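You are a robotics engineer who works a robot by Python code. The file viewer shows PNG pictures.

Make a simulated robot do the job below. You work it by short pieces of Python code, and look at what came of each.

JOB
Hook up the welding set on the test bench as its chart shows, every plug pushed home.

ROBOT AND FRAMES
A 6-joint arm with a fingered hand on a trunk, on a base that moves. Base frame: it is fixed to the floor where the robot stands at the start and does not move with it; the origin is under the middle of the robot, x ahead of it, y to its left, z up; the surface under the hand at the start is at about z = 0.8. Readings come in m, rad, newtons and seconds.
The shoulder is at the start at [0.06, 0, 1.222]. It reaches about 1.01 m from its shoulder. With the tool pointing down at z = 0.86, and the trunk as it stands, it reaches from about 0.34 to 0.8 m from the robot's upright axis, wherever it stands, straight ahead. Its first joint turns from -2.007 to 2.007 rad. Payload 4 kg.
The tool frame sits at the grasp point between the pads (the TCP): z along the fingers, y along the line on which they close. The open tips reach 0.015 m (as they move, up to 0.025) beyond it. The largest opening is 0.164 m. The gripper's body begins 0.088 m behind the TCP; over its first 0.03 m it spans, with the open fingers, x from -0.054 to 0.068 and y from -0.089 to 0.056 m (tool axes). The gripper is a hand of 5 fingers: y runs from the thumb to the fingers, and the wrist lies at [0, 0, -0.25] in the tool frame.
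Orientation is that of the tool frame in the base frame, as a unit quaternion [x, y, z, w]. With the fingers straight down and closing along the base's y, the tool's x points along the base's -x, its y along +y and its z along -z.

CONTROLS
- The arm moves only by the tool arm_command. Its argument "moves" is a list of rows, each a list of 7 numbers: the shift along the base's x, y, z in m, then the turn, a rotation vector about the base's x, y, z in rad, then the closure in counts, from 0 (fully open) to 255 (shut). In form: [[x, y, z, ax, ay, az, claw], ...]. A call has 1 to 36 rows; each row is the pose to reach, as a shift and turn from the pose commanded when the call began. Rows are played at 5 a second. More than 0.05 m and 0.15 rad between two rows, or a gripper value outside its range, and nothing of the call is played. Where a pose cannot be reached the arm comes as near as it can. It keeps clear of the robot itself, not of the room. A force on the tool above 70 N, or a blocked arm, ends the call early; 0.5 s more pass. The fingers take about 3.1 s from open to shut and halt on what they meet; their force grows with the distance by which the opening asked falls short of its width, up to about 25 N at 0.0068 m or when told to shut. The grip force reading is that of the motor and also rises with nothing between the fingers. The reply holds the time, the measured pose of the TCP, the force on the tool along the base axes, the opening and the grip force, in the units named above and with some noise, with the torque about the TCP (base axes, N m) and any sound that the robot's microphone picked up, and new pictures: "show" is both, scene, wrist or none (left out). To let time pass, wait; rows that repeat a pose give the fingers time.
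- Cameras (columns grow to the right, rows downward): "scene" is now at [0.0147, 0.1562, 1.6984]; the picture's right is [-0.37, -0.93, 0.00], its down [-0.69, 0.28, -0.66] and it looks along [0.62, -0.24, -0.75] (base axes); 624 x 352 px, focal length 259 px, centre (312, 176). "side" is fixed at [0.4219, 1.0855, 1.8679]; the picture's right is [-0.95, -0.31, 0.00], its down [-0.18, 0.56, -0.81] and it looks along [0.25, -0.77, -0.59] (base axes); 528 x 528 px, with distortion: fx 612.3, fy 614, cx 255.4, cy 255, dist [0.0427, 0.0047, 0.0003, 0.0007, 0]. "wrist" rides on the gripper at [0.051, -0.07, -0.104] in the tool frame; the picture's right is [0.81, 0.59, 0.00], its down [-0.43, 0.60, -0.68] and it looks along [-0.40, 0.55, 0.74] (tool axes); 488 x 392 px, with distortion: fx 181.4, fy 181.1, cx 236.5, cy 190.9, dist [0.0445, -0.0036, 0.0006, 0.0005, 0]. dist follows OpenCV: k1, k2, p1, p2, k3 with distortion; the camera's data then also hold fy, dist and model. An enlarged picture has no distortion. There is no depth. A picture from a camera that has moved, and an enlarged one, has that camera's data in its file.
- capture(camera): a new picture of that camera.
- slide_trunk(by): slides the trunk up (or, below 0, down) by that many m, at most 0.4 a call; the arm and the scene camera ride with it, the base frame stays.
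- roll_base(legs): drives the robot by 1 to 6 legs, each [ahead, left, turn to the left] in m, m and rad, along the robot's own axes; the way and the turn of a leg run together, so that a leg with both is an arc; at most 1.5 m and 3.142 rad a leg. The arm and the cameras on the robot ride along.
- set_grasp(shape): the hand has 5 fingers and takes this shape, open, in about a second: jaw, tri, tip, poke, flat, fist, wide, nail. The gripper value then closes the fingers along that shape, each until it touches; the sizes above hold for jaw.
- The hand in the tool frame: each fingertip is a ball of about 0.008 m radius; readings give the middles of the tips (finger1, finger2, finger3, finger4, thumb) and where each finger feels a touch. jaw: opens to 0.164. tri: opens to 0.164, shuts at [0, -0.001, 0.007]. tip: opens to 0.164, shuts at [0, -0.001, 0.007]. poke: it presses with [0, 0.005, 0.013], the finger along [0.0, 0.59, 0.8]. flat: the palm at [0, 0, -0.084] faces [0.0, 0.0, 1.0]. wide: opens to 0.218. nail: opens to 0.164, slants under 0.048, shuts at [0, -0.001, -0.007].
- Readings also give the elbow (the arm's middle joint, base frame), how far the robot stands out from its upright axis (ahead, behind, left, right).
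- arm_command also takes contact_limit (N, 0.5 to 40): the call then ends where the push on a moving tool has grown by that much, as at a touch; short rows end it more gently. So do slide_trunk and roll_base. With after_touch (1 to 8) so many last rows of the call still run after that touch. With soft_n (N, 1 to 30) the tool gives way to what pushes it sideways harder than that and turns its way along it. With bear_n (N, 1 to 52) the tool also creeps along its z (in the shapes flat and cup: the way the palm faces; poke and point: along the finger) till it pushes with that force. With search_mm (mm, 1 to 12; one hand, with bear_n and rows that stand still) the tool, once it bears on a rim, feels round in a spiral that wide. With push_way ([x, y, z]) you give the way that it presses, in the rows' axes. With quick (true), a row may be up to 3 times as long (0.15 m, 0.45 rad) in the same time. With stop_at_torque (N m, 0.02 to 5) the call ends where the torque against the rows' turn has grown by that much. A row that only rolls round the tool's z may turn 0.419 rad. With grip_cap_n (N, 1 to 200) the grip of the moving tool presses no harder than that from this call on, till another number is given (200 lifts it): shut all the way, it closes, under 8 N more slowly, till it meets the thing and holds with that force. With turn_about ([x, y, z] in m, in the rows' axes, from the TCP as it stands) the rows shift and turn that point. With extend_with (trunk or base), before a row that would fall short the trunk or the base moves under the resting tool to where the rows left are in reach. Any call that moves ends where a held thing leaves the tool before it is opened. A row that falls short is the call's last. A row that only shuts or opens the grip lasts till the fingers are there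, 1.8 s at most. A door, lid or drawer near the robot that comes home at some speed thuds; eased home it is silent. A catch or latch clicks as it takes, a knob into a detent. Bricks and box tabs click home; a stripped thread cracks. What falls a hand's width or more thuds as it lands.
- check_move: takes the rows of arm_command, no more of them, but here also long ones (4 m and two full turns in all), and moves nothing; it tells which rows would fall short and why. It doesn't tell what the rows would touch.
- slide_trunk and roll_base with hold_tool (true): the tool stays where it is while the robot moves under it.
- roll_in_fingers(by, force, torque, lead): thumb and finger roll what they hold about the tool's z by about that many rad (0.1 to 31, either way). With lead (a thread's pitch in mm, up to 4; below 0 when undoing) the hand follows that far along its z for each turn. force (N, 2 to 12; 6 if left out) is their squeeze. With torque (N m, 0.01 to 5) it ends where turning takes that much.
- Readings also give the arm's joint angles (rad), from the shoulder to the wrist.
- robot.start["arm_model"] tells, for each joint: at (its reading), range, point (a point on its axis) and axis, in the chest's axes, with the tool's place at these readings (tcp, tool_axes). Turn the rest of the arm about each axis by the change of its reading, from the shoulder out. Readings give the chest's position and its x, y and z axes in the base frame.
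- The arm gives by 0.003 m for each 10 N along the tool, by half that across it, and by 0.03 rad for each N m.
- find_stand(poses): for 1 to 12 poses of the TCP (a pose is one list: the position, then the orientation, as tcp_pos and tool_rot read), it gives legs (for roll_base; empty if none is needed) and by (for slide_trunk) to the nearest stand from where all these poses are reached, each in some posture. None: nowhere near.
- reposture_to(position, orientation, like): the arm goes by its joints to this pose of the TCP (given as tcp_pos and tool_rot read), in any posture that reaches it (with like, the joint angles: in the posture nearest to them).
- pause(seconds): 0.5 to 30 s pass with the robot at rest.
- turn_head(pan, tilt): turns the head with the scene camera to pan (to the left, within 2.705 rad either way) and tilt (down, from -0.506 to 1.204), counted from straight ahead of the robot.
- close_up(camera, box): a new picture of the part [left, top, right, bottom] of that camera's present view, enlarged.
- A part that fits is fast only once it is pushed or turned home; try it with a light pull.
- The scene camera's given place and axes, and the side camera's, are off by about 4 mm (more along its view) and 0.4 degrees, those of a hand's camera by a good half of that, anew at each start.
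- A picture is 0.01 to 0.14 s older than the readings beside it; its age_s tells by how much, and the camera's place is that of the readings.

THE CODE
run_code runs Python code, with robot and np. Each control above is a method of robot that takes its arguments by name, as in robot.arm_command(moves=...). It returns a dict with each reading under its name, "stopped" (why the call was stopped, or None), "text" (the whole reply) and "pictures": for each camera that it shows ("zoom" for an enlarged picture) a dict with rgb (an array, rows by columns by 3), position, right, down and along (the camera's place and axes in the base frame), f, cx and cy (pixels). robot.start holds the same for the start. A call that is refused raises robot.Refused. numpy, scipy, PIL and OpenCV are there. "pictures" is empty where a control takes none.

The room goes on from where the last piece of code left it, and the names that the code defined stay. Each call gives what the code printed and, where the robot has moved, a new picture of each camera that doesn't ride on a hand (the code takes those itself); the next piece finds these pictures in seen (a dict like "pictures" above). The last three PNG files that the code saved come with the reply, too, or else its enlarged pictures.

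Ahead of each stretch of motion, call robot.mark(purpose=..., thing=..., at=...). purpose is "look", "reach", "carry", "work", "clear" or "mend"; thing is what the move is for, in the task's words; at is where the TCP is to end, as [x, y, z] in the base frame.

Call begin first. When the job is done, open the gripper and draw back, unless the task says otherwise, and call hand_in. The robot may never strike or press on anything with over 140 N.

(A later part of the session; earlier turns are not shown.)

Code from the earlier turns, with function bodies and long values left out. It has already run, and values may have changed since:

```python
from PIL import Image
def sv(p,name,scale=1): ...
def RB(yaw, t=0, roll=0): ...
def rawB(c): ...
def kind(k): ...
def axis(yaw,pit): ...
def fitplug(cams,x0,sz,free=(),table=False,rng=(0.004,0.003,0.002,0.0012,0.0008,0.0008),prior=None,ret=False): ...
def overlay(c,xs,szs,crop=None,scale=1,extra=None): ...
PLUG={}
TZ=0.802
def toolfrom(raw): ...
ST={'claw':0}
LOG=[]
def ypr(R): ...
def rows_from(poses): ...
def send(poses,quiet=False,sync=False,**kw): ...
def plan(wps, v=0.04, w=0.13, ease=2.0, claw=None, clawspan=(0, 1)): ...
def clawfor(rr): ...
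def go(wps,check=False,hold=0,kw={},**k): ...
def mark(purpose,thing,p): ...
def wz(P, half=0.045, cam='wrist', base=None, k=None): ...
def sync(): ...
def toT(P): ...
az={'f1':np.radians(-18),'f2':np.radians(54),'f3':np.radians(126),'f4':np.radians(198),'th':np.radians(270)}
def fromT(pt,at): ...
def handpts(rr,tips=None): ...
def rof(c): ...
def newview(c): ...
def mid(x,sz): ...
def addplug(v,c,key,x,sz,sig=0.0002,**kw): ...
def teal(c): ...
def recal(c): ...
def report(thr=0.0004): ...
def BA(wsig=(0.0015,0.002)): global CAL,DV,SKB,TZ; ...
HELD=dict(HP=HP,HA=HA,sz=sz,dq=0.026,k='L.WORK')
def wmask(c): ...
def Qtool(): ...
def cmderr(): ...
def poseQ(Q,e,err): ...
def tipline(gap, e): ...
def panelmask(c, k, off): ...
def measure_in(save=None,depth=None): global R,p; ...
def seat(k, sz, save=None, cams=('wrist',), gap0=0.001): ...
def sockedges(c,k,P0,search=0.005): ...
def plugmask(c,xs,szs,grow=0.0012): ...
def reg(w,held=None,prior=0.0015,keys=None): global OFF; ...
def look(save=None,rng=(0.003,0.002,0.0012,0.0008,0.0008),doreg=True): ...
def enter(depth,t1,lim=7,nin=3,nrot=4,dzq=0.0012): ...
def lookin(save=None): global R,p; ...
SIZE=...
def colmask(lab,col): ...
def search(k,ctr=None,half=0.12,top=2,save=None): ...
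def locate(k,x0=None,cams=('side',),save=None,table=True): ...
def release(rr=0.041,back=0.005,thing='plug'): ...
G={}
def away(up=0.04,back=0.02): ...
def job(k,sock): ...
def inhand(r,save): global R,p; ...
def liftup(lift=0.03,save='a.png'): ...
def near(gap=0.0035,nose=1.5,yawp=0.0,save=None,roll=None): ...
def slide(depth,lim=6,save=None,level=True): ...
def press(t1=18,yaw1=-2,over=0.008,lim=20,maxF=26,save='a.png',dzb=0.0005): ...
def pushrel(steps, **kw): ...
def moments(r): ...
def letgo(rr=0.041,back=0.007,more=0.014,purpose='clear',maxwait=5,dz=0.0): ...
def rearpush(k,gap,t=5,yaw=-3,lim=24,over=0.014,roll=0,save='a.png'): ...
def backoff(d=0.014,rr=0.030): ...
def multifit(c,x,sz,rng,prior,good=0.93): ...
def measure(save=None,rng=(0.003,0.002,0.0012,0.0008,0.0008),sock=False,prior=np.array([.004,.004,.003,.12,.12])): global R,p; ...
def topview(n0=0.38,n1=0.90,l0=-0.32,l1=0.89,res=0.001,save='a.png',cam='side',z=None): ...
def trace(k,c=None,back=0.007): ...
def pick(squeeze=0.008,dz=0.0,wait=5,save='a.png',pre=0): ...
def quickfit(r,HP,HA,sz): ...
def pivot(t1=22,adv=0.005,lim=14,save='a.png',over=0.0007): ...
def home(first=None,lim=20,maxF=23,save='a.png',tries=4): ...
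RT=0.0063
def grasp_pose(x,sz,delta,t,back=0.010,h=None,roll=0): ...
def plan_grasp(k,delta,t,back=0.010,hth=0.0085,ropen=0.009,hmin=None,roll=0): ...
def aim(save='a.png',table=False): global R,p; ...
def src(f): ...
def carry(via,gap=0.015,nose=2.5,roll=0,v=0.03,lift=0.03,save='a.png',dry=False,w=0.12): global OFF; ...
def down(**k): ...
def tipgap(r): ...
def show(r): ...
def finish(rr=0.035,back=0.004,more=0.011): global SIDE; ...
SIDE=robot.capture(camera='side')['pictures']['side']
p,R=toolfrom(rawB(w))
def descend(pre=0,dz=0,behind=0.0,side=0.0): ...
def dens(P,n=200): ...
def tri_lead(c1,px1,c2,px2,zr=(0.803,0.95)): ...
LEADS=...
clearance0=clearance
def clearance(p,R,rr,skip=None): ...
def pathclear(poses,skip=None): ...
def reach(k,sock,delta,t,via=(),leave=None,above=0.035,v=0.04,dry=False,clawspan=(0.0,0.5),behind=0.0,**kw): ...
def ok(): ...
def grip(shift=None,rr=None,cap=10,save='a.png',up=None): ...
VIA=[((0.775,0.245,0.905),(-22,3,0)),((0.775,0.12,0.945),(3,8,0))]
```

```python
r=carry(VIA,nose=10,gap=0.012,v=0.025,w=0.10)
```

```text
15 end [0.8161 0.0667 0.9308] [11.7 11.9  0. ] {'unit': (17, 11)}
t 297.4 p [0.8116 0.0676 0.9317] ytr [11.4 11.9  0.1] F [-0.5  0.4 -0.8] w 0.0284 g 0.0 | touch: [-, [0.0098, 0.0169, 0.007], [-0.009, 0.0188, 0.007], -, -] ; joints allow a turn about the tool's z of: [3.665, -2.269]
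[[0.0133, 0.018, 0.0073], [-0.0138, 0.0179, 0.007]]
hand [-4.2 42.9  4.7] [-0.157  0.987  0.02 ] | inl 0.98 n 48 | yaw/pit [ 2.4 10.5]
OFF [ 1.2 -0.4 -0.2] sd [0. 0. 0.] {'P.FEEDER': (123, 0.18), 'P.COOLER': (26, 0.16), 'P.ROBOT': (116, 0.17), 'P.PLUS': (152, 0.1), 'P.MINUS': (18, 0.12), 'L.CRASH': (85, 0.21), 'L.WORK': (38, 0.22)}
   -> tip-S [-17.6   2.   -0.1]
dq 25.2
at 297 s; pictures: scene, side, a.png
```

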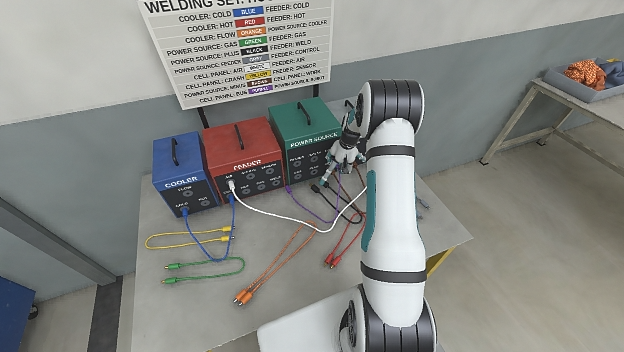

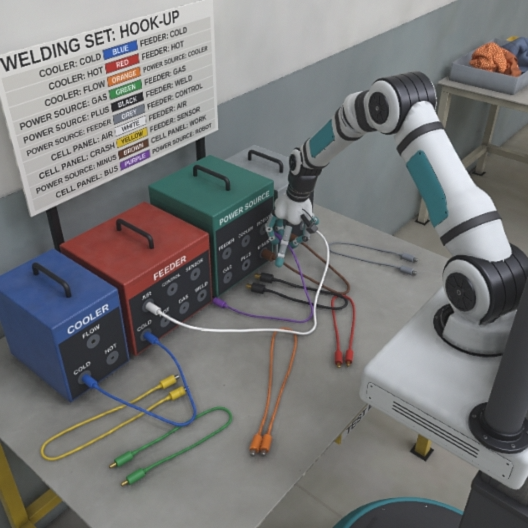

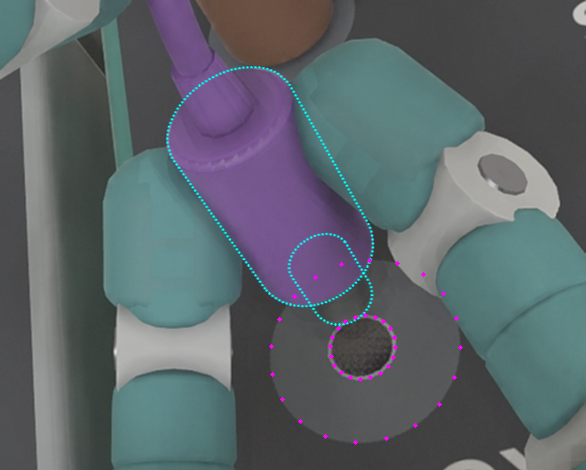

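```python
tip=near(nose=9.5,yawp=-0.5,gap=0.003,save='b.png')
if np.hypot(tip[1],tip[2])<0.0025: gap=slide(0.0045,level=False,lim=5,save='a.png')
```

```text
t 298.9 p [0.8265 0.0688 0.9319] ytr [ 8.8 10.8  0.2] F [-0.8 -0.1 -0.4] w 0.0268 g 0.1 | touch: [-, [0.0099, 0.0167, 0.0072], [-0.0102, 0.0184, 0.0066], -, -] ; joints allow a turn about the tool's z of: [3.665, -2.269]
hand [-3.9 42.2  3.9] [-0.155  0.987  0.039] | inl 1.00 n 48 | yaw/pit [-0.3  8.5]
OFF [-0.3 -0.7  0.4] sd [0.1 0.  0.1] {'P.FEEDER': (75, 0.16), 'P.COOLER': (28, 0.15), 'P.ROBOT': (42, 0.16), 'P.GAS': (17, 0.69), 'P.PLUS': (174, 0.1), 'P.MINUS': (36, 0.15), 'L.CRASH': (32, 0.06), 'L.WORK': (24, 0.2)}
   -> tip-S [-2.9  0.6  0.3]
knuckle room 6.7
t 300.8 p [0.8333 0.0677 0.9314] ytr [ 8.9 10.7  0.2] F [-2.8  0.  -0.1] w 0.0275 g 0.0 | touch: [-, [0.0098, 0.0175, 0.0075], [-0.0089, 0.018, 0.0067], -, -] ; joints allow a turn about the tool's z of: [3.665, -2.269] ; stopped in row 5: the force on the tool changed by as much as was asked; the commanded pose now lies on the row's line, as far along as the tool got
[[0.0134, 0.0171, 0.0066], [-0.0144, 0.0173, 0.0072]]
OFF [-0.  -0.1  0.2] sd [0.1 0.  0.1] {'P.FEEDER': (72, 0.09), 'P.COOLER': (30, 0.1), 'P.ROBOT': (64, 0.12), 'P.PLUS': (180, 0.11), 'P.MINUS': (34, 0.1), 'L.CRASH': (23, 0.13), 'L.WORK': (16, 0.06)}
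hand [-4.2 42.7  4.4] [-0.144  0.99  -0.003] | inl 0.96 n 48 | face gap 8.3, axis at panel [-0.1 -0.6] yaw/pit [ 0.3 10.8]
at 301 s; pictures: scene, side, b.png, a.png
```

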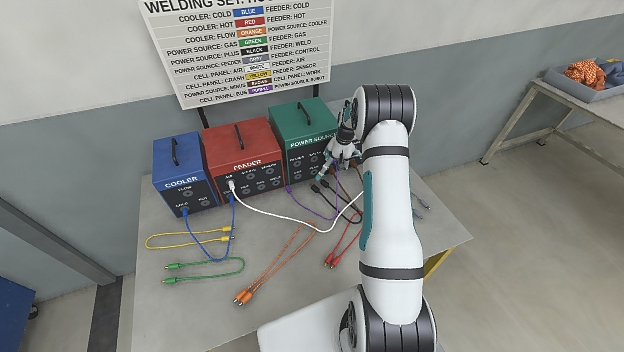

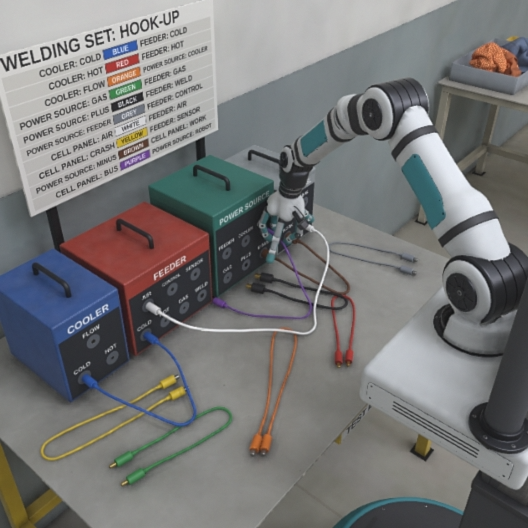

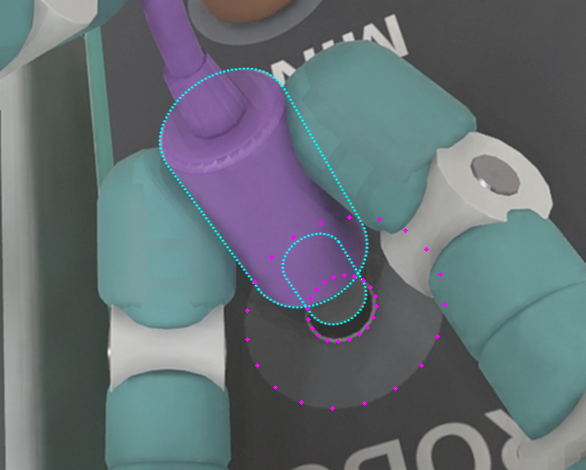

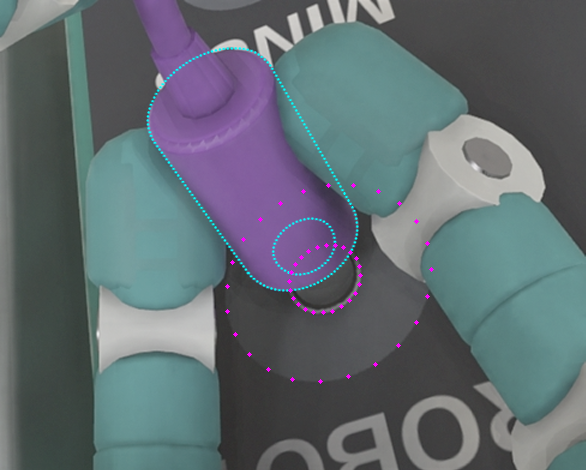

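```python
gap=pivot(t1=22,save='c.png')
if 'snap' not in LOG[-1]['text'] and gap<0.008: gap=home(save='c.png')
if 'snap' in LOG[-1]['text'] and gap<0.0015: r=finish(rr=0.036)
```

```text
t 302.5 p [0.8383 0.0675 0.9332] ytr [ 9.  21.9  0.3] F [-3.9  1.7 -2.1] w 0.0275 g 0.0 | touch: [-, [0.0093, 0.0174, 0.0059], [-0.0089, 0.0173, 0.0078], -, -] ; joints allow a turn about the tool's z of: [4.014, -1.92]
[[0.0108, 0.019, 0.0059], [-0.0122, 0.0162, 0.0057]]
   moment at socket [-0.01  0.05 -0.03]
OFF [-0.2  0.1 -0.4] sd [0.1 0.  0.1] {'P.FEEDER': (77, 0.14), 'P.COOLER': (94, 0.2), 'P.ROBOT': (23, 0.2), 'P.GAS': (81, 0.15), 'P.PLUS': (180, 0.1), 'P.MINUS': (41, 0.1)}
hand [-3.7 38.8 11.4] [-0.13   0.936  0.328] | inl 1.00 n 39 | face gap 5.1, axis at panel [-0.2 -0.1] yaw/pit [1.3 2.5]
t 304.0 p [0.8439 0.0681 0.9352] ytr [ 8.9 21.7  0.5] F [-9.2 -0.6 -0.7] w 0.0271 g 0.1 | touch: [-, [0.0092, 0.0162, 0.0055], [-0.0095, 0.0159, 0.0077], -, -] ; joints allow a turn about the tool's z of: [3.84, -2.094] ; heard: snap
[[0.0113, 0.0161, 0.0061], [-0.012, 0.0146, 0.0053]]
   moment at socket [-0.    0.07 -0.01]
OFF [ 1.4 -0.1  1.2] sd [0.1 0.  0.1] {'P.FEEDER': (87, 0.1), 'P.COOLER': (99, 0.14), 'P.ROBOT': (20, 0.19), 'P.GAS': (87, 0.1), 'P.PLUS': (146, 0.12), 'P.MINUS': (19, 0.2), 'L.BUS': (16, 5.95)}
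hand [-3.8 36.7 10.9] [-0.148  0.927  0.345] | inl 1.00 n 32 | face gap -0.0, axis at panel [ 0.  -0.2] yaw/pit [0.2 1.3]
t 306.3 p [0.8322 0.0663 0.9334] ytr [ 8.6 21.6  0.6] F [-3.4 -2.8 -3.7] w 0.0548 g 0.2 | mean force: [-7.16, -1.18, -6.7] ; touch: [-, [0.0089, 0.0322, 0.0067], [-0.0098, 0.0358, 0.0141], -, -] ; joints allow a turn about the tool's z of: [4.014, -1.92]
[[0.0139, 0.0327, 0.0068], [-0.015, 0.0346, 0.0061]]
306.8 [[0.0199, 0.0292, 0.0061], [-0.0157, 0.0335, 0.0071]] [-3.  -1.2 -1.9] True False
307.3 [[0.0212, 0.0293, 0.0058], [-0.0151, 0.0321, 0.0058]] [-2.5 -0.4 -1.5] True False
307.8 [[0.0212, 0.0293, 0.0058], [-0.0182, 0.0308, 0.0057]] [-2.1 -0.2  0.3] True False
308.3 [[0.0212, 0.0293, 0.0058], [-0.0214, 0.0303, 0.0074]] [-1.5  0.3  0.1] True False
308.8 [[0.0212, 0.0293, 0.0058], [-0.0227, 0.0307, 0.0071]] [-1.2  0.6  0.1] True False
OFF [-0.4  1.2 -0.5] sd [0. 0. 0.] {'P.FEEDER': (61, 0.14), 'P.COOLER': (102, 0.12), 'P.ROBOT': (30, 0.07), 'P.GAS': (87, 0.08), 'P.PLUS': (167, 0.1), 'P.MINUS': (35, 0.14), 'L.CRASH': (70, 0.14), 'L.WORK': (28, 0.26)}
P.ROBOT face-S [-0.3  0.3  0.5] [-1.6 -0.8] inl 1.00 n 90
7 ['L.WORK', 'P.MINUS', 'F.COLD', 'C.COLD', 'L.AIR', 'F.AIR', 'P.ROBOT']
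at 309 s; pictures: scene, side, c.png, b.png, a.png
```

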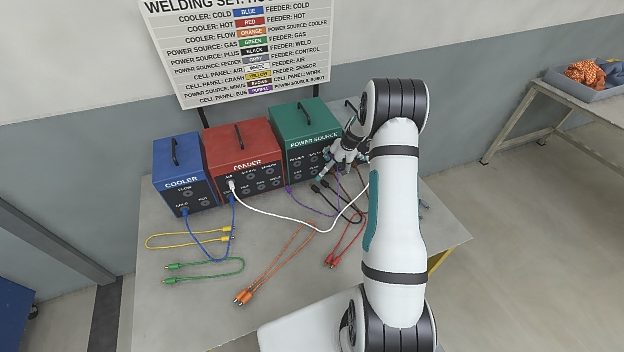

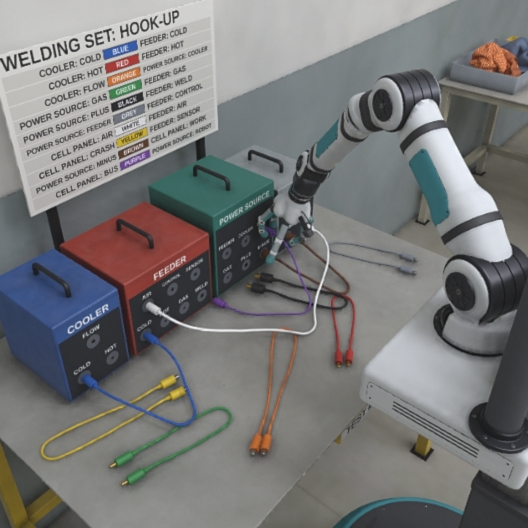

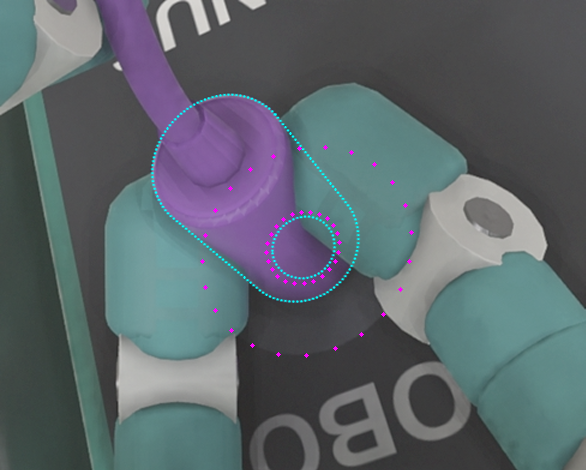

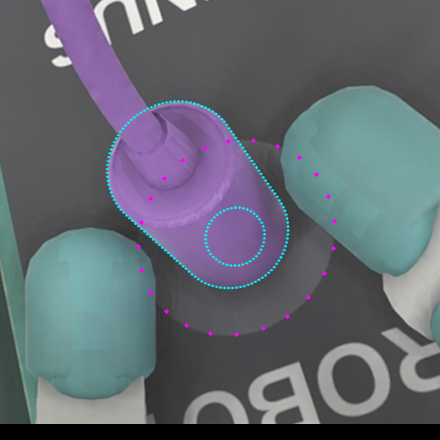

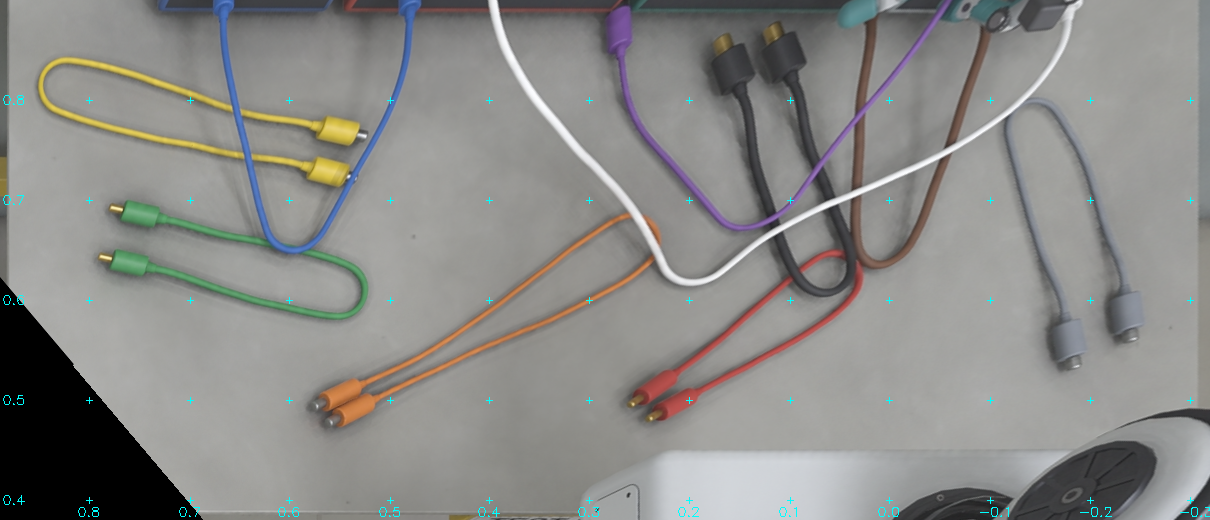

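```python
locate('purple1',[0.884,0.273,0]); x=locate('purple1',save='b.png'); tr=trace('purple1'); print(tr)
print(LOG[-1].get('touch'), robot.pause(seconds=0.5).get('touch'))
c=wz(np.array([0.83,0.26,0.81]),0.09,'side',base=SIDE); c2=wz(np.array([0.83,0.26,0.81]),0.09,'scene')
Image.fromarray(np.hstack([c['rgb'][88:440],c2['rgb']])).save('a.png')
```

```text
purple1 [0.8846 0.2756 0.812 ] [ 3.8 -0.1] moved [0.6 2.6] inl 0.94 n 105
purple1 [0.8846 0.2756 0.812 ] [ 3.7 -0.1] moved [ 0. -0.] inl 0.93 n 104
lead offset (left +) behind Q: {22: -1.2, 32: -3.1, 42: -5.0, 52: -7.9, 62: -11.5, 72: -16.4, 82: -21.2}
{22: np.float64(-1.2), 27: np.float64(-2.1), 32: np.float64(-3.1), 37: np.float64(-3.9), 42: np.float64(-5.0), 47: np.float64(-6.3), 52: np.float64(-7.9), 57: np.float64(-9.6), 62: np.float64(-11.5), 67: np.float64(-13.9), 72: np.float64(-16.4), 77: np.float64(-18.7), 82: np.float64(-21.2)}
[None, [0.0089, 0.0322, 0.0067], [-0.0098, 0.0358, 0.0141], None, None] None
at 309 s; pictures: scene, side, b.png, a.png
```

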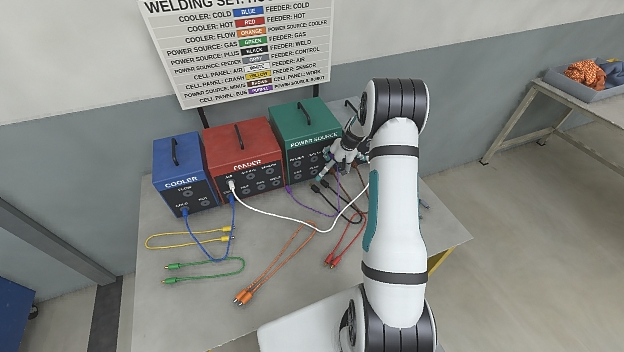

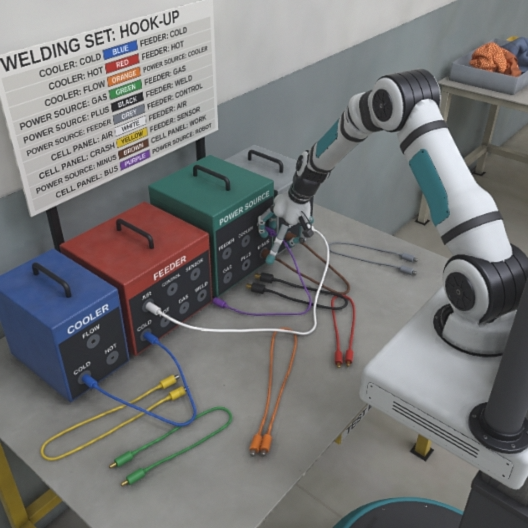

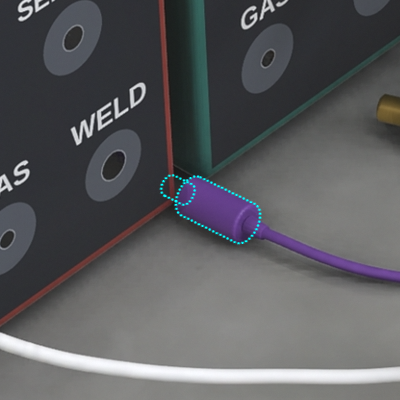

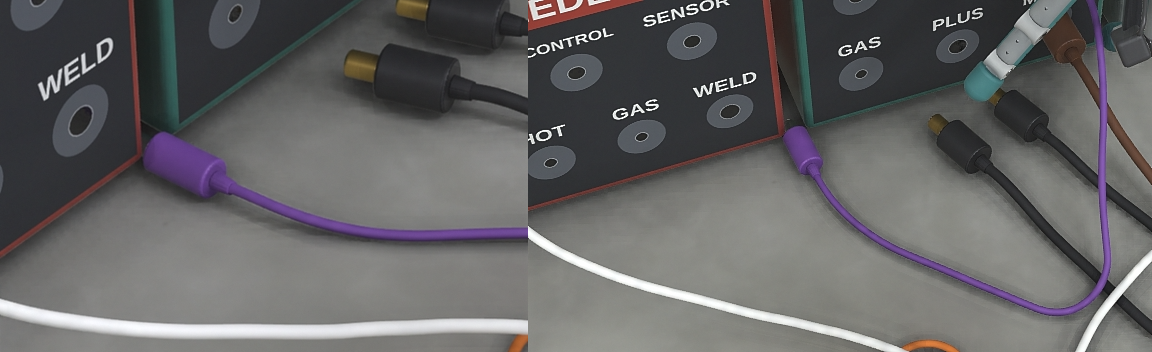

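```python
LEADS['purple']=dens([(0.849,0.071,0.937),(0.81,0.075,0.925),(0.77,0.085,0.89),(0.72,0.10,0.845),(0.685,0.125,0.815),(0.673,0.15,0.807),(0.69,0.18,0.805)],50)
job('purple1','L.BUS'); G.update(k='purple1')
P=np.array([0.826,0.2689,TZ+0.0085]); e=(-3,0,0); Rg=RB(*e); pl=P-Rg@np.array([0,0.0118,0.0063]); ST['yaw']=ypr(ST['R'])[0]
wps=away()+[(np.array([0.785,0.18,0.975]),(2,6,0)),(np.array([0.805,0.262,0.90]),(-3,0,0)),(pl+[0,0,0.03],e)]
poses,_=plan(wps,v=0.035,claw=clawfor(0.026),clawspan=(0.3,0.7)); print(len(poses),pathclear(poses[2:]),pathclear([(pl,Rg,clawfor(0.026))]),pathclear([(pl-[0.045,-0.005,0],Rg,clawfor(0.034))]))
print(robot.check_move(moves=rows_from(poses))['text'][:60])
mark('mend',G['thing'],pl); r=go(wps,v=0.035,claw=clawfor(0.026),clawspan=(0.3,0.7),hold=1)
w=robot.capture(camera='wrist')['pictures']['wrist']; p,R=toolfrom(rawB(w)); c=wz(P,0.05,base=w); print('track',np.round((p-ST['p'])*1000,1))
ex=[pl+Rg@np.array([0.026*np.cos(a),0.026*np.sin(a),0.007]) for a in(az['f2'],az['f3'],az['th'])]+[P]
x,sz=PLUG['purple1']; Image.fromarray(overlay(c,[x],[sz],scale=1.2,extra=np.array(ex))).save('a.png')
```

```text
12 {'table': (29, 9), 'unit': (11, 9), 'plugs': (35, 1), 'white': (38, 7), 'purple': (38, 1)} {'table': (-1, 0), 'unit': (11, 0)} {'table': (-1, 0), 'white': (12, 0), 'purple': (34, 0)}
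every row is in reach
fingertips at the last pose, as now be
t 312.8 p [0.8135 0.2691 0.8477] ytr [-2.7  0.  -0.2] F [ 0.1 -0.5  0.2] w 0.0358 g 0.0 | joints allow a turn about the tool's z of: [2.967, -2.967]
track [-0.8  0.4 -1.8]
at 313 s; pictures: scene, side, a.png
```

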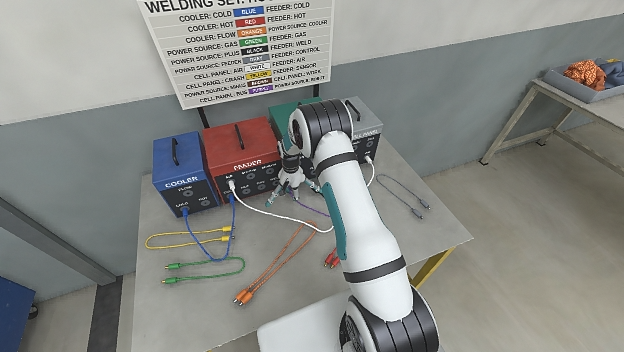

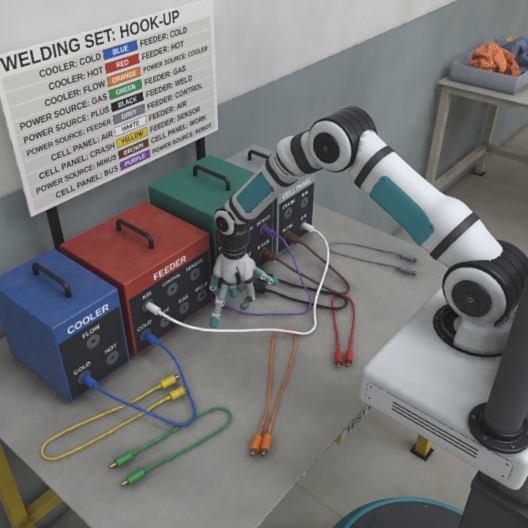

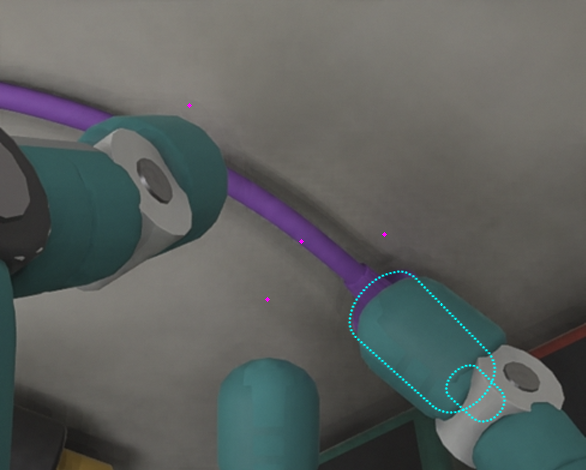

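```python
c0=ST['claw']; q=pl+[0,0.0003,0.0005]
r=send([(q+[0,0,h],Rg,c0) for h in(0.022,0.014,0.008,0.003,0.001,0)],contact_limit=4); show(r)
r=send([(ST['p']+[0,0,0.0004],Rg,clawfor(0.0105))],grip_cap_n=5,quiet=True); show(r)
r=robot.pause(seconds=0.5); show(r)
w=robot.capture(camera='wrist')['pictures']['wrist']; sv(wz(P,0.04,base=w),'b.png',1)
if 'touch' in r and sum(t is not None for t in r['touch'])>=2:
    p0=ST['p'].copy(); r=send([(p0+np.array([-0.046,0.004,0.002])*u,Rg,ST['claw']) for u in(0.08,0.25,0.5,0.75,0.92,1)],contact_limit=8); show(r)
    w=robot.capture(camera='wrist')['pictures']['wrist']; sv(wz(P-[0.03,0,0],0.05,base=w),'a.png',1)
```

```text
t 314.6 p [0.8154 0.2689 0.818 ] ytr [-2.7  0.  -0.2] F [ 0.8 -0.6  0. ] w 0.0358 g 0.0 | joints allow a turn about the tool's z of: [2.967, -2.967]
   314.6 g 0.0 w 0.0358 gap 28.7 [[113.6, -37.6, -11.3], [14.2, 21.3, 6.3], [-14.5, 20.8, 6.7], [0.1, -25.9, 6.8]] [] [ 0.8 -0.6  0. ]
   316.1 g 5.0 w 0.0078 gap 18.1 [[103.8, -33.1, -3.0], [9.0, 9.8, 7.7], [-9.0, 9.2, 6.4], [-0.1, -8.8, 5.1]] [] [-0.5 -0.6 -0.6]
   316.6 g 5.4 w 0.0078 gap 18.1 [[94.7, -31.7, 2.1], [9.0, 9.8, 7.7], [-9.0, 9.2, 6.4], [-0.1, -8.8, 5.1]] [] [ 0.4 -0.   0.3]
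at 317 s; pictures: scene, side, b.png
```

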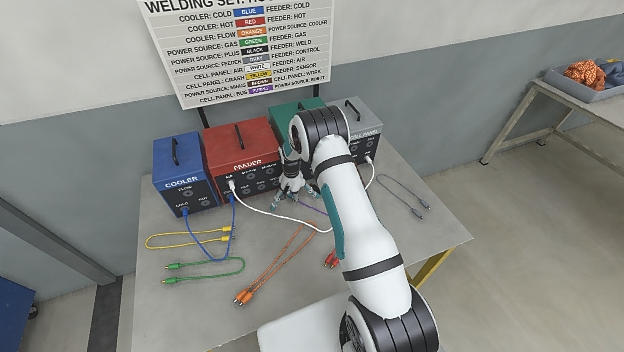

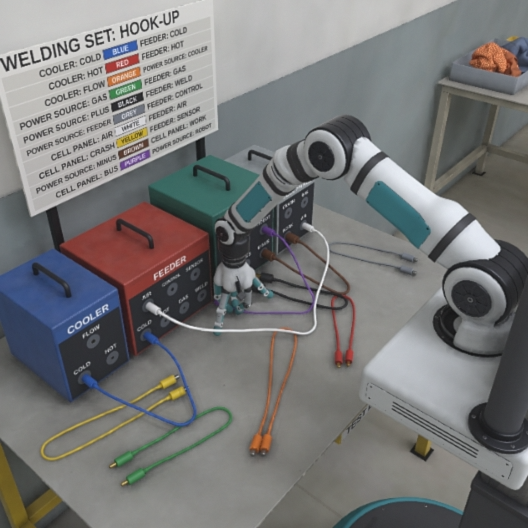

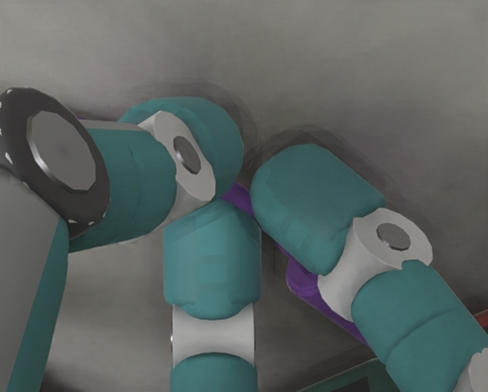

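```python
p0=ST['p'].copy(); r=send([(p0+np.array([-0.046,0.004,0.002])*u,Rg,ST['claw']) for u in(0.08,0.25,0.5,0.75,0.92,1)]); show(r)
w=robot.capture(camera='wrist')['pictures']['wrist']; a=wz(P-[0.02,0,0],0.05,base=w); b=wz(P-[0.02,0,0],0.06,'side'); c=wz(P-[0.02,0,0],0.06,'scene')
Image.fromarray(np.hstack([a['rgb'][:352],b['rgb'][88:440],c['rgb'][:,100:520]])).save('a.png')
```

```text
t 318.1 p [0.7702 0.2724 0.8208] ytr [-2.7  0.2 -0.1] F [-1.4  0.2 -0.9] w 0.0078 g 5.0 | joints allow a turn about the tool's z of: [2.967, -2.967]
   318.1 g 5.0 w 0.0078 gap 18.1 [[93.9, -31.7, 2.7], [9.0, 9.8, 7.7], [-9.0, 9.2, 6.4], [-0.1, -8.8, 5.1]] [] [-1.4  0.2 -0.9]
at 318 s; pictures: scene, side, a.png
```

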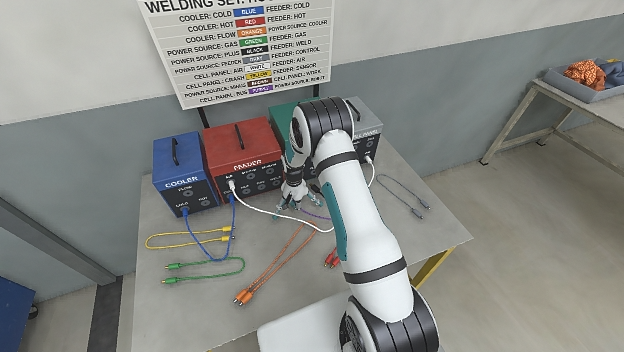

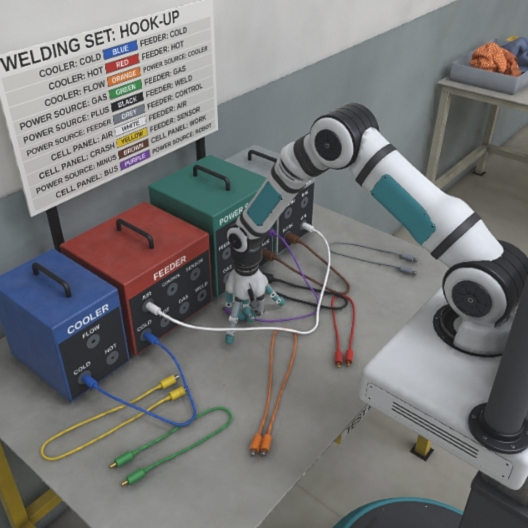

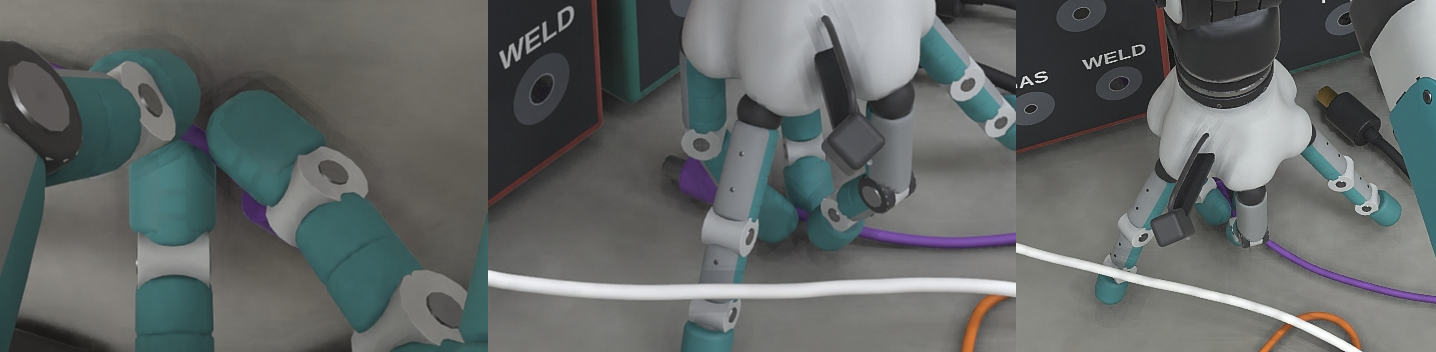

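```python
r=send([(ST['p']-[0.001,0,0.0012],Rg,clawfor(0.0345))]*2,quiet=True); show(r)
r=robot.pause(seconds=0.5); show(r)
PLUG['purple1']=(np.array([0.838,0.283,TZ+0.0095,np.radians(10),0]),SIZE['data']); plan_grasp('purple1',-11,0,back=0.0075,ropen=0.007)
aim(); print(G['x'][:3],np.degrees(G['x'][3:])); d=(G['pg']-p)@R; print('corr tool',np.round(d*1000,1),G['eg'])
```

```text
318.9 g 0.1 w 0.0495 gap 39.7 [[111.9, -36.7, -10.4], [19.7, 27.4, 7.0], [-20.0, 26.9, 7.0], [-0.1, -33.5, 6.9]] [] [-0.9  0.7 -0.6]
   319.4 g 0.0 w 0.0517 gap 40.1 [[112.7, -37.2, -11.1], [19.7, 27.3, 6.9], [-20.4, 28.0, 7.3], [0.0, -34.8, 6.7]] [] [-0.2 -0.1 -0.5]
grasp [0.7888 0.2786 0.8173] [-1.  0.  0.] h 8.5 rc 27.3 thumb at 10.8
code15:68: RuntimeWarning: Mean of empty slice.
  info=dict(inl=float((np.abs(r[r!=0])<1.5).mean()),n=int((r!=0).sum()),sd=sd,meas=meas)
numpy/_core/_methods.py:144: RuntimeWarning: invalid value encountered in scalar divide
  ret = ret.dtype.type(ret / rcount)
aim purple1 d [0. 0. 0.] [-0.  0.] inl nan n 0 track [ 1.2  0.7 -0.3] [ 0.3 -0.  -0.2]
[0.838 0.283 0.812] [10.  0.]
corr tool [ 5.1 20.2  1.4] (np.float64(-1.0000000000024727), 0, 0)
at 319 s; pictures: scene, side, a.png
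```

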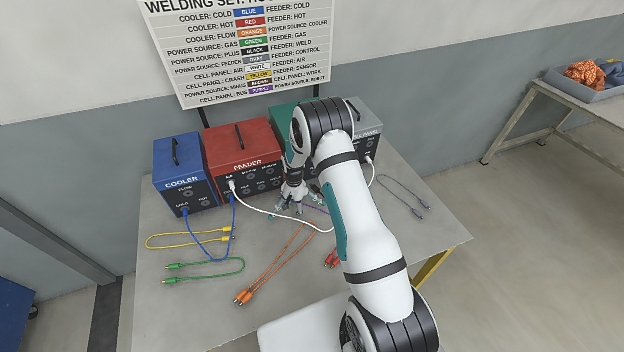

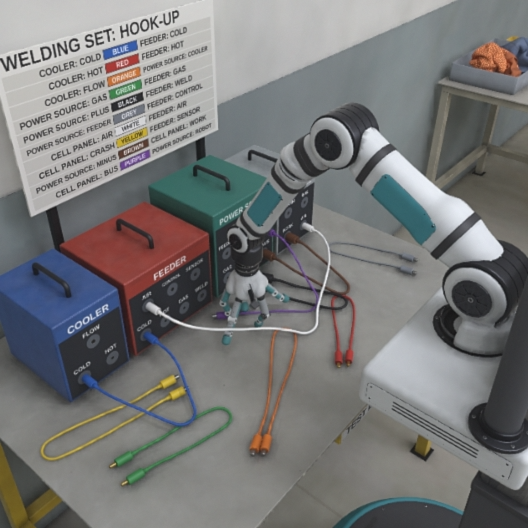

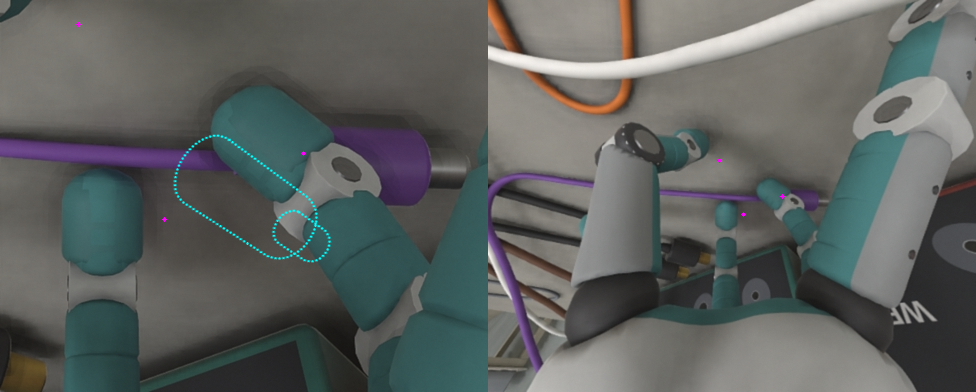

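```python
SIDE=robot.capture(camera='side')['pictures']['side']
def relocate(k,ctr,yaws,half=0.012,step=0.006,cams=('wrist','side'),save='a.png'):
    global p,R
    sz=SIZE[kind(k)]; C=np.r_[ctr,TZ+sz[0]]; cl=[]
    for nm in cams:
        if nm=='wrist':
            w=robot.capture(camera='wrist')['pictures']['wrist']; p,R=toolfrom(rawB(w)); c=wz(C,0.05,base=w); c['mask']=wmask(c)
        else: c=wz(C,0.05,nm)
        cl.append(c)
    best=[]; g=np.arange(-half,half+1e-6,step)
    for dn in g:
      for dl in g:
        for yw in yaws:
            f=C+[dn,dl,0]+axis(np.radians(yw),0)*sz[1]/2
            try: x1,_,inf=fitplug(cl[:1],np.r_[f,np.radians(yw),0],sz,table=True,rng=(0.004,0.002,0.001),prior=np.array([.006,.006,.004,.2,.1]))
            except Exception: continue
            if inf['n']>0: best.append((inf['inl']**2*inf['n'],x1,inf['n']))
    best.sort(key=lambda t:-t[0])
    for b in best[:3]: print(round(b[0]),b[2],b[1][:3],np.degrees(b[1][3:]))
    x1=best[0][1]; PLUG[k]=(x1,sz); ims=[overlay(c,[x1],[sz],scale=1.0) for c in cl]; h=min(i.shape[0] for i in ims)
    Image.fromarray(np.hstack([i[(i.shape[0]-h)//2:(i.shape[0]-h)//2+h] for i in ims])).save(save); return x1
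import warnings; warnings.filterwarnings('ignore')
x=relocate('purple1',(0.825,0.31),(45,),cams=('wrist','side','scene'))
topview(0.55,0.90,-0.15,0.55,0.0007,save='b.png')
```

```text
51 62 [0.8361 0.3175 0.8119] [49.894  -0.0239]
39 61 [0.8361 0.3174 0.8119] [49.9609 -0.0285]
31 55 [0.8289 0.3164 0.812 ] [49.919  -0.0179]
at 319 s; pictures: a.png, b.png
```

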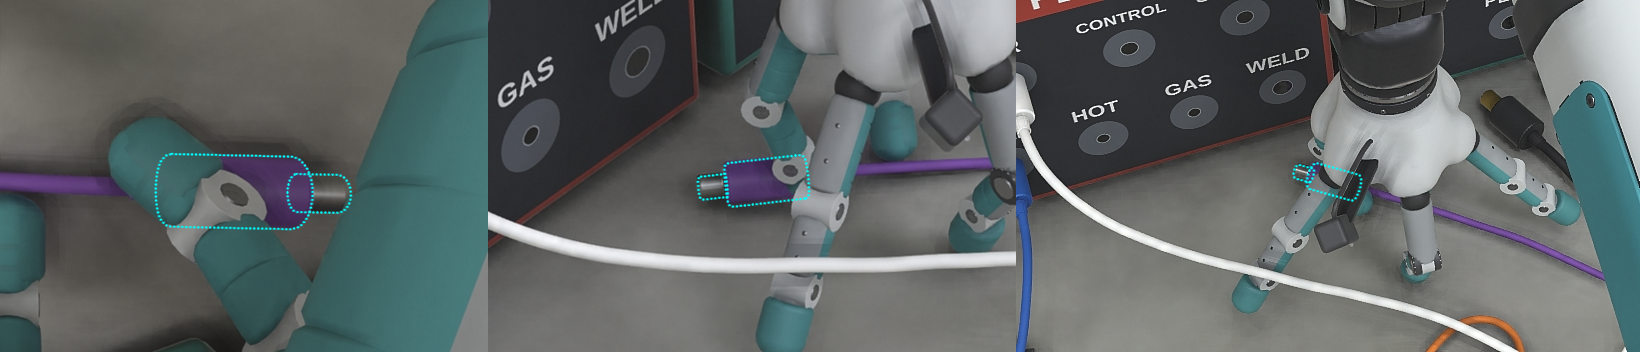

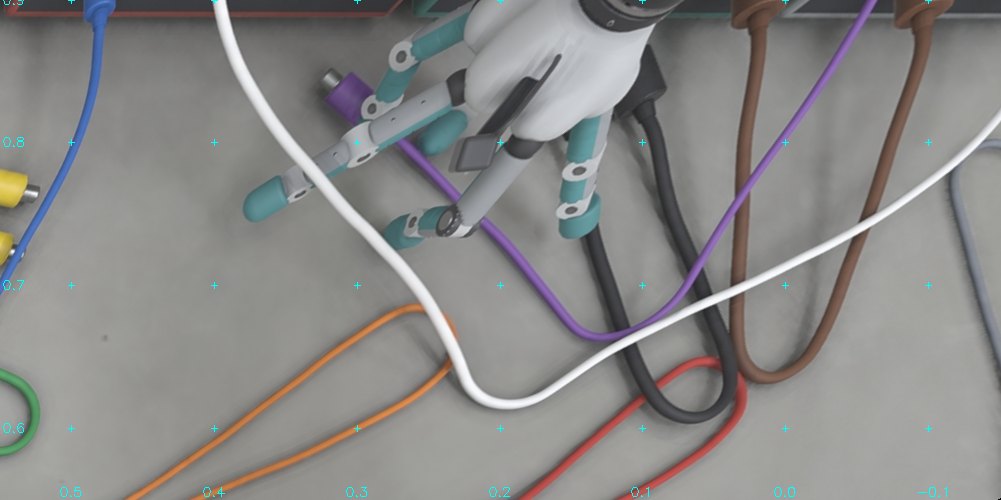

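```python
x,sz=PLUG['purple1']; pg,eg=plan_grasp('purple1',-12,0,back=0.0075,ropen=0.0095,hth=0.0103,roll=-6)
a=axis(x[3],0); u=np.array([-a[1],a[0],0]); pg=pg+u*0.004; err=p-ST['p']
M0=ST['p']+ST['R']@np.array([0,0.028,0.0063]); M2=pg-err*0.5+RB(*eg)@np.array([0,0.028,0.0063]); poses=[]; c1=clawfor(G['ro']); c0=ST['claw']
for f,g in((0.1,0),(0.25,0.02),(0.42,0.06),(0.59,0.14),(0.76,0.28),(0.9,0.48),(0.98,0.7),(1,0.88),(1,0.97),(1,1)):
    e=(-3+(eg[0]+3)*f,0,-6*min(1,f*1.6)); Rr=RB(*e); M=M0+(M2-M0)*g; M[2]=M0[2]+(M2[2]-M0[2])*min(1,f*2)+0.001*(g<0.9); poses.append((M-Rr@np.array([0,0.028,0.0063]),Rr,c0+(c1-c0)*min(1,f*4)))
print(pathclear(poses)); print([np.round(pp+Rr@np.array([-0.113,-0.037,-0.011]),3).tolist() for pp,Rr,_ in poses[3:]]); print(PLUG['black1'][0])
t=robot.check_move(moves=rows_from(poses))['text']; print(t[:30])
mark('reach',G['thing'],pg); r=send(poses,contact_limit=4); ST['yaw']=eg[0]; show(r)
PLUG['purple1']=(np.r_[x[:3]+u*0.004,x[3:]],sz); aim(); d=(G['pg']-p)@R; G['d']=d; print('corr tool',np.round(d*1000,1),'yaw err %.1f'%(G['eg'][0]-ypr(R)[0]),'face',np.round(toT(G['x'][:3])*1000,1))
```

```text
grasp [0.8004 0.2833 0.8191] [37.9  0.  -6. ] h 10.3 rc 27.4 thumb at 12.3
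{'table': (-1, 8), 'unit': (16, 9), 'white': (-10, 3)}
[[0.778, 0.15, 0.842], [0.797, 0.153, 0.843], [0.814, 0.159, 0.843], [0.827, 0.166, 0.843], [0.833, 0.171, 0.843], [0.835, 0.174, 0.842], [0.836, 0.175, 0.842]]
[ 0.8438  0.1651  0.8152  0.0848 -0.0038]
every row is in reach
fingerti
t 322.0 p [0.7973 0.2837 0.8201] ytr [38.1 -0.4 -6. ] F [-1.2 -0.8  0.2] w 0.0564 g 0.0 | joints allow a turn about the tool's z of: [3.491, -2.443]
   322.0 g 0.0 w 0.0564 gap 42.9 [[113.6, -35.7, -11.2], [20.8, 29.8, 6.6], [-22.1, 29.9, 6.1], [-0.2, -37.3, 6.6]] [] [-1.2 -0.8  0.2]
aim purple1 d [ 5.8 -2.5 -1.5] [-1.3 -0.5] inl 0.94 n 109 track [ 0.3 -1.3 -0.4] [ 0.1 -0.2 -0. ]
corr tool [-3.2  4.2  1.3] yaw err -1.4 face [ 1.4 53.4  8. ]
at 322 s; pictures: scene, side, a.png
```

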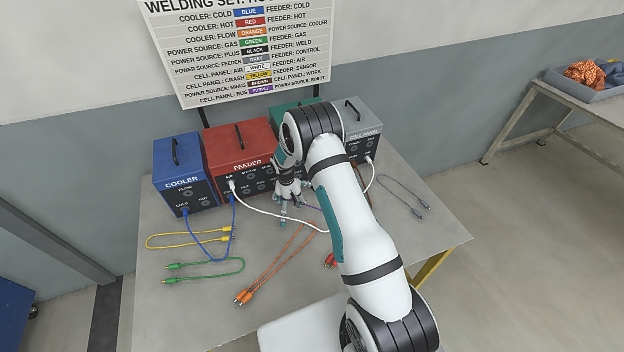

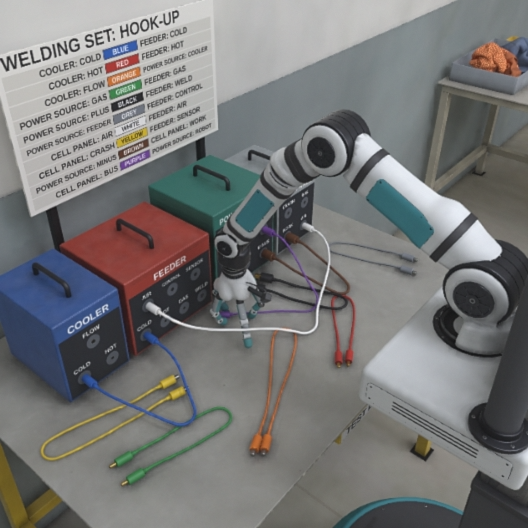

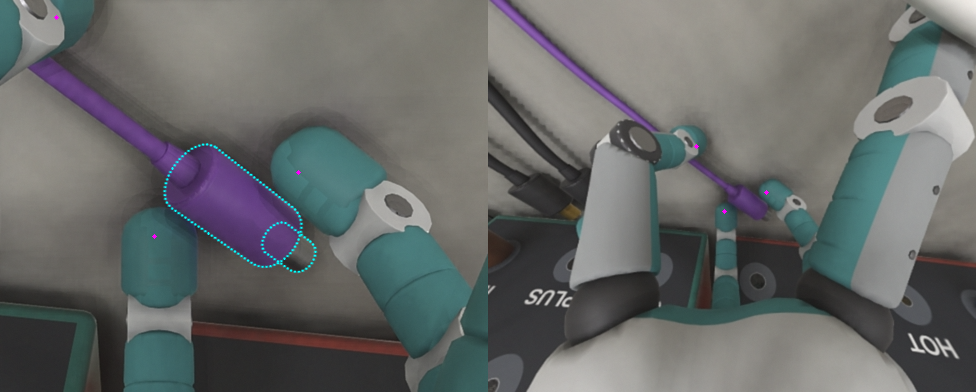

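```python
d=G['pg']-p; d[2]=-0.0017; p0=ST['p'].copy(); PLUG['purple1']=(G['x'].copy(),sz)
r=send([(p0+d*0.6,ST['R'],ST['claw']),(p0+d,ST['R'],ST['claw'])],contact_limit=4); aim(None); d=(G['pg']-p)@R; G['d']=d; print('corr tool',np.round(d*1000,1))
if abs(d[0])<0.0025 and abs(d[1])<0.003: r=grip(cap=11)
```

```text
t 322.7 p [0.801  0.2836 0.8198] ytr [38.1 -0.3 -5.9] F [-0.2 -0.4  0.9] w 0.0564 g 0.0 | touch: [-, [0.025, 0.0266, 0.0161], -, -, -] ; joints allow a turn about the tool's z of: [3.491, -2.443]
aim purple1 d [ 0.8 -0.1 -0.4] [-0.3 -0.6] inl 0.98 n 94 track [ 0.8 -1.2 -0.3] [ 0.1 -0.4  0.1]
corr tool [-0.2  0.1 -0.6]
   324.0 g 0.0 w 0.0291 gap 30.1 [[106.1, -34.9, -6.1], [13.9, 12.9, 5.1], [-16.1, 15.1, 6.1], [0.6, -12.4, 1.9]] [0, 1, 1, 0, 0] [ 1.2 -0.1 -0.6]
   325.0 g 0.1 w 0.0272 gap 30.1 [[113.6, -36.9, -11.1], [14.8, 19.3, 8.1], [-15.3, 19.6, 7.9], [0.1, -22.3, 7.0]] [0, 1, 1, 0, 0] [-0.2  0.2  2.7]
hand [ 3.8 44.5  7.3] [ 0.181  0.983 -0.009] | inl 0.98 n 56 | yaw/pit [48.4 -0.9]
dq 25.5 Q [-0.8 19.5  7.5]
axis below tips -0.5 tips from rear [12.2  7. ]
at 325 s; pictures: scene, side, a.png
```

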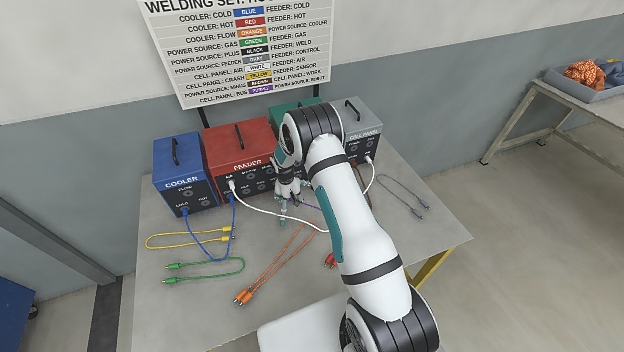

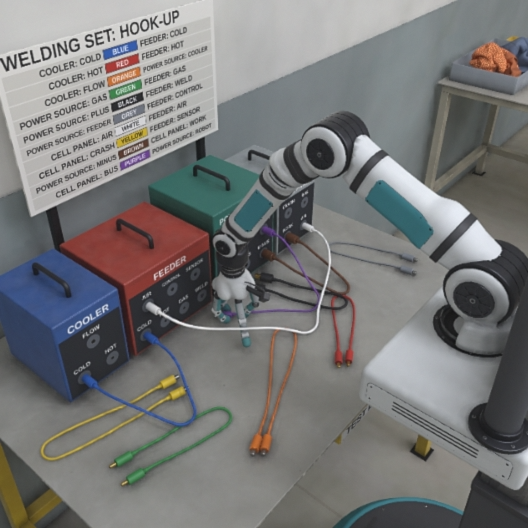

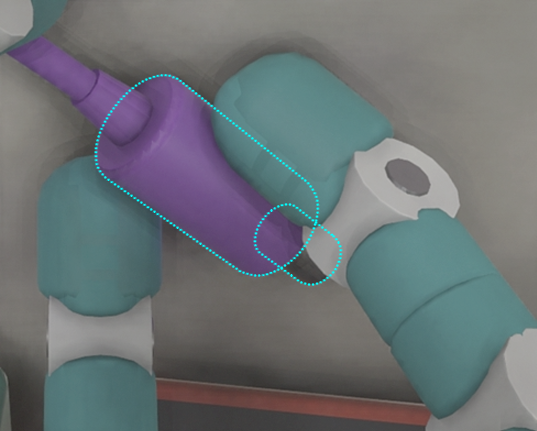

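```python
VIA=[((0.80,0.265,0.848),(30,0,-5)),((0.795,0.225,0.905),(14,3,-2)),((0.78,0.15,0.975),(2,6,0)),((0.765,0.02,1.0),(-8,9,0)),((0.775,-0.10,0.96),(-10,10,0))]
carry(VIA,nose=10,gap=0.012,v=0.025,w=0.10,lift=0.012,dry=True)
```

```text
24 end [ 0.8145 -0.1134  0.9346] [-10.6   9.7   0. ] {'unit': (17, 20), 'white': (4, 0), 'purple': (17, 2)}
at 325 s; pictures: scene, side
```

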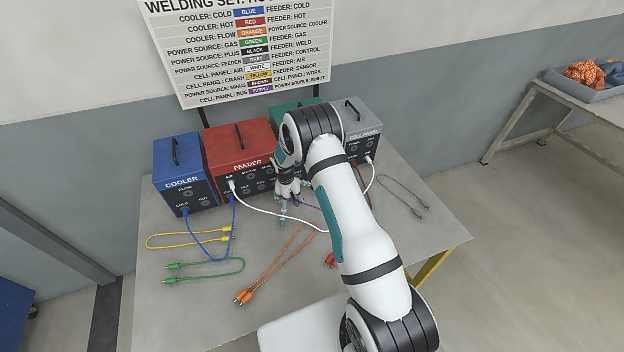

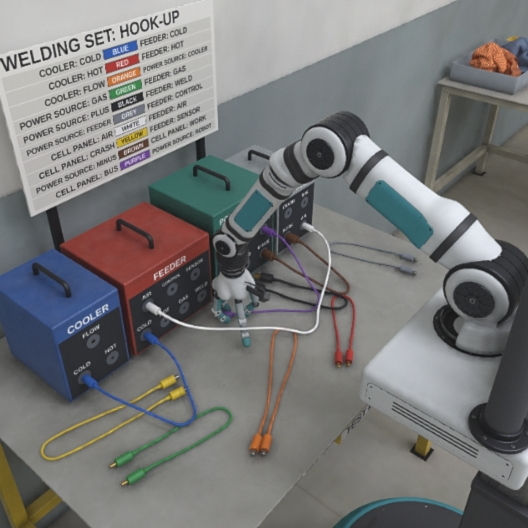

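```python
r=carry(VIA,nose=10,gap=0.012,v=0.024,w=0.10,lift=0.012)
```

```text
25 end [ 0.8145 -0.1134  0.9346] [-10.6   9.7   0. ] {'unit': (17, 21), 'white': (3, 0), 'purple': (17, 3)}
t 331.5 p [ 0.813  -0.1134  0.9366] ytr [-10.7   9.5  -0.1] F [0.6 1.4 0.3] w 0.0266 g 0.0 | touch: [-, [0.0086, 0.0188, 0.0083], [-0.0091, 0.0184, 0.0081], -, -] ; joints allow a turn about the tool's z of: [3.491, -2.443]
[[0.0143, 0.0184, 0.0071], [-0.0151, 0.0173, 0.0065]]
hand [ 3.6 43.6  6.8] [ 0.161  0.987 -0.021] | inl 1.00 n 52 | yaw/pit [-1.2 10.5]
OFF [ 0.4  1.3 -0.3] sd [0.1 0.1 0.1] {'L.BUS': (26, 0.08), 'L.WORK': (50, 0.06), 'L.AIR': (58, 0.07)}
   -> tip-S [-14.   -0.7   1.5]
dq 26.1
at 331 s; pictures: scene, side, a.png
```

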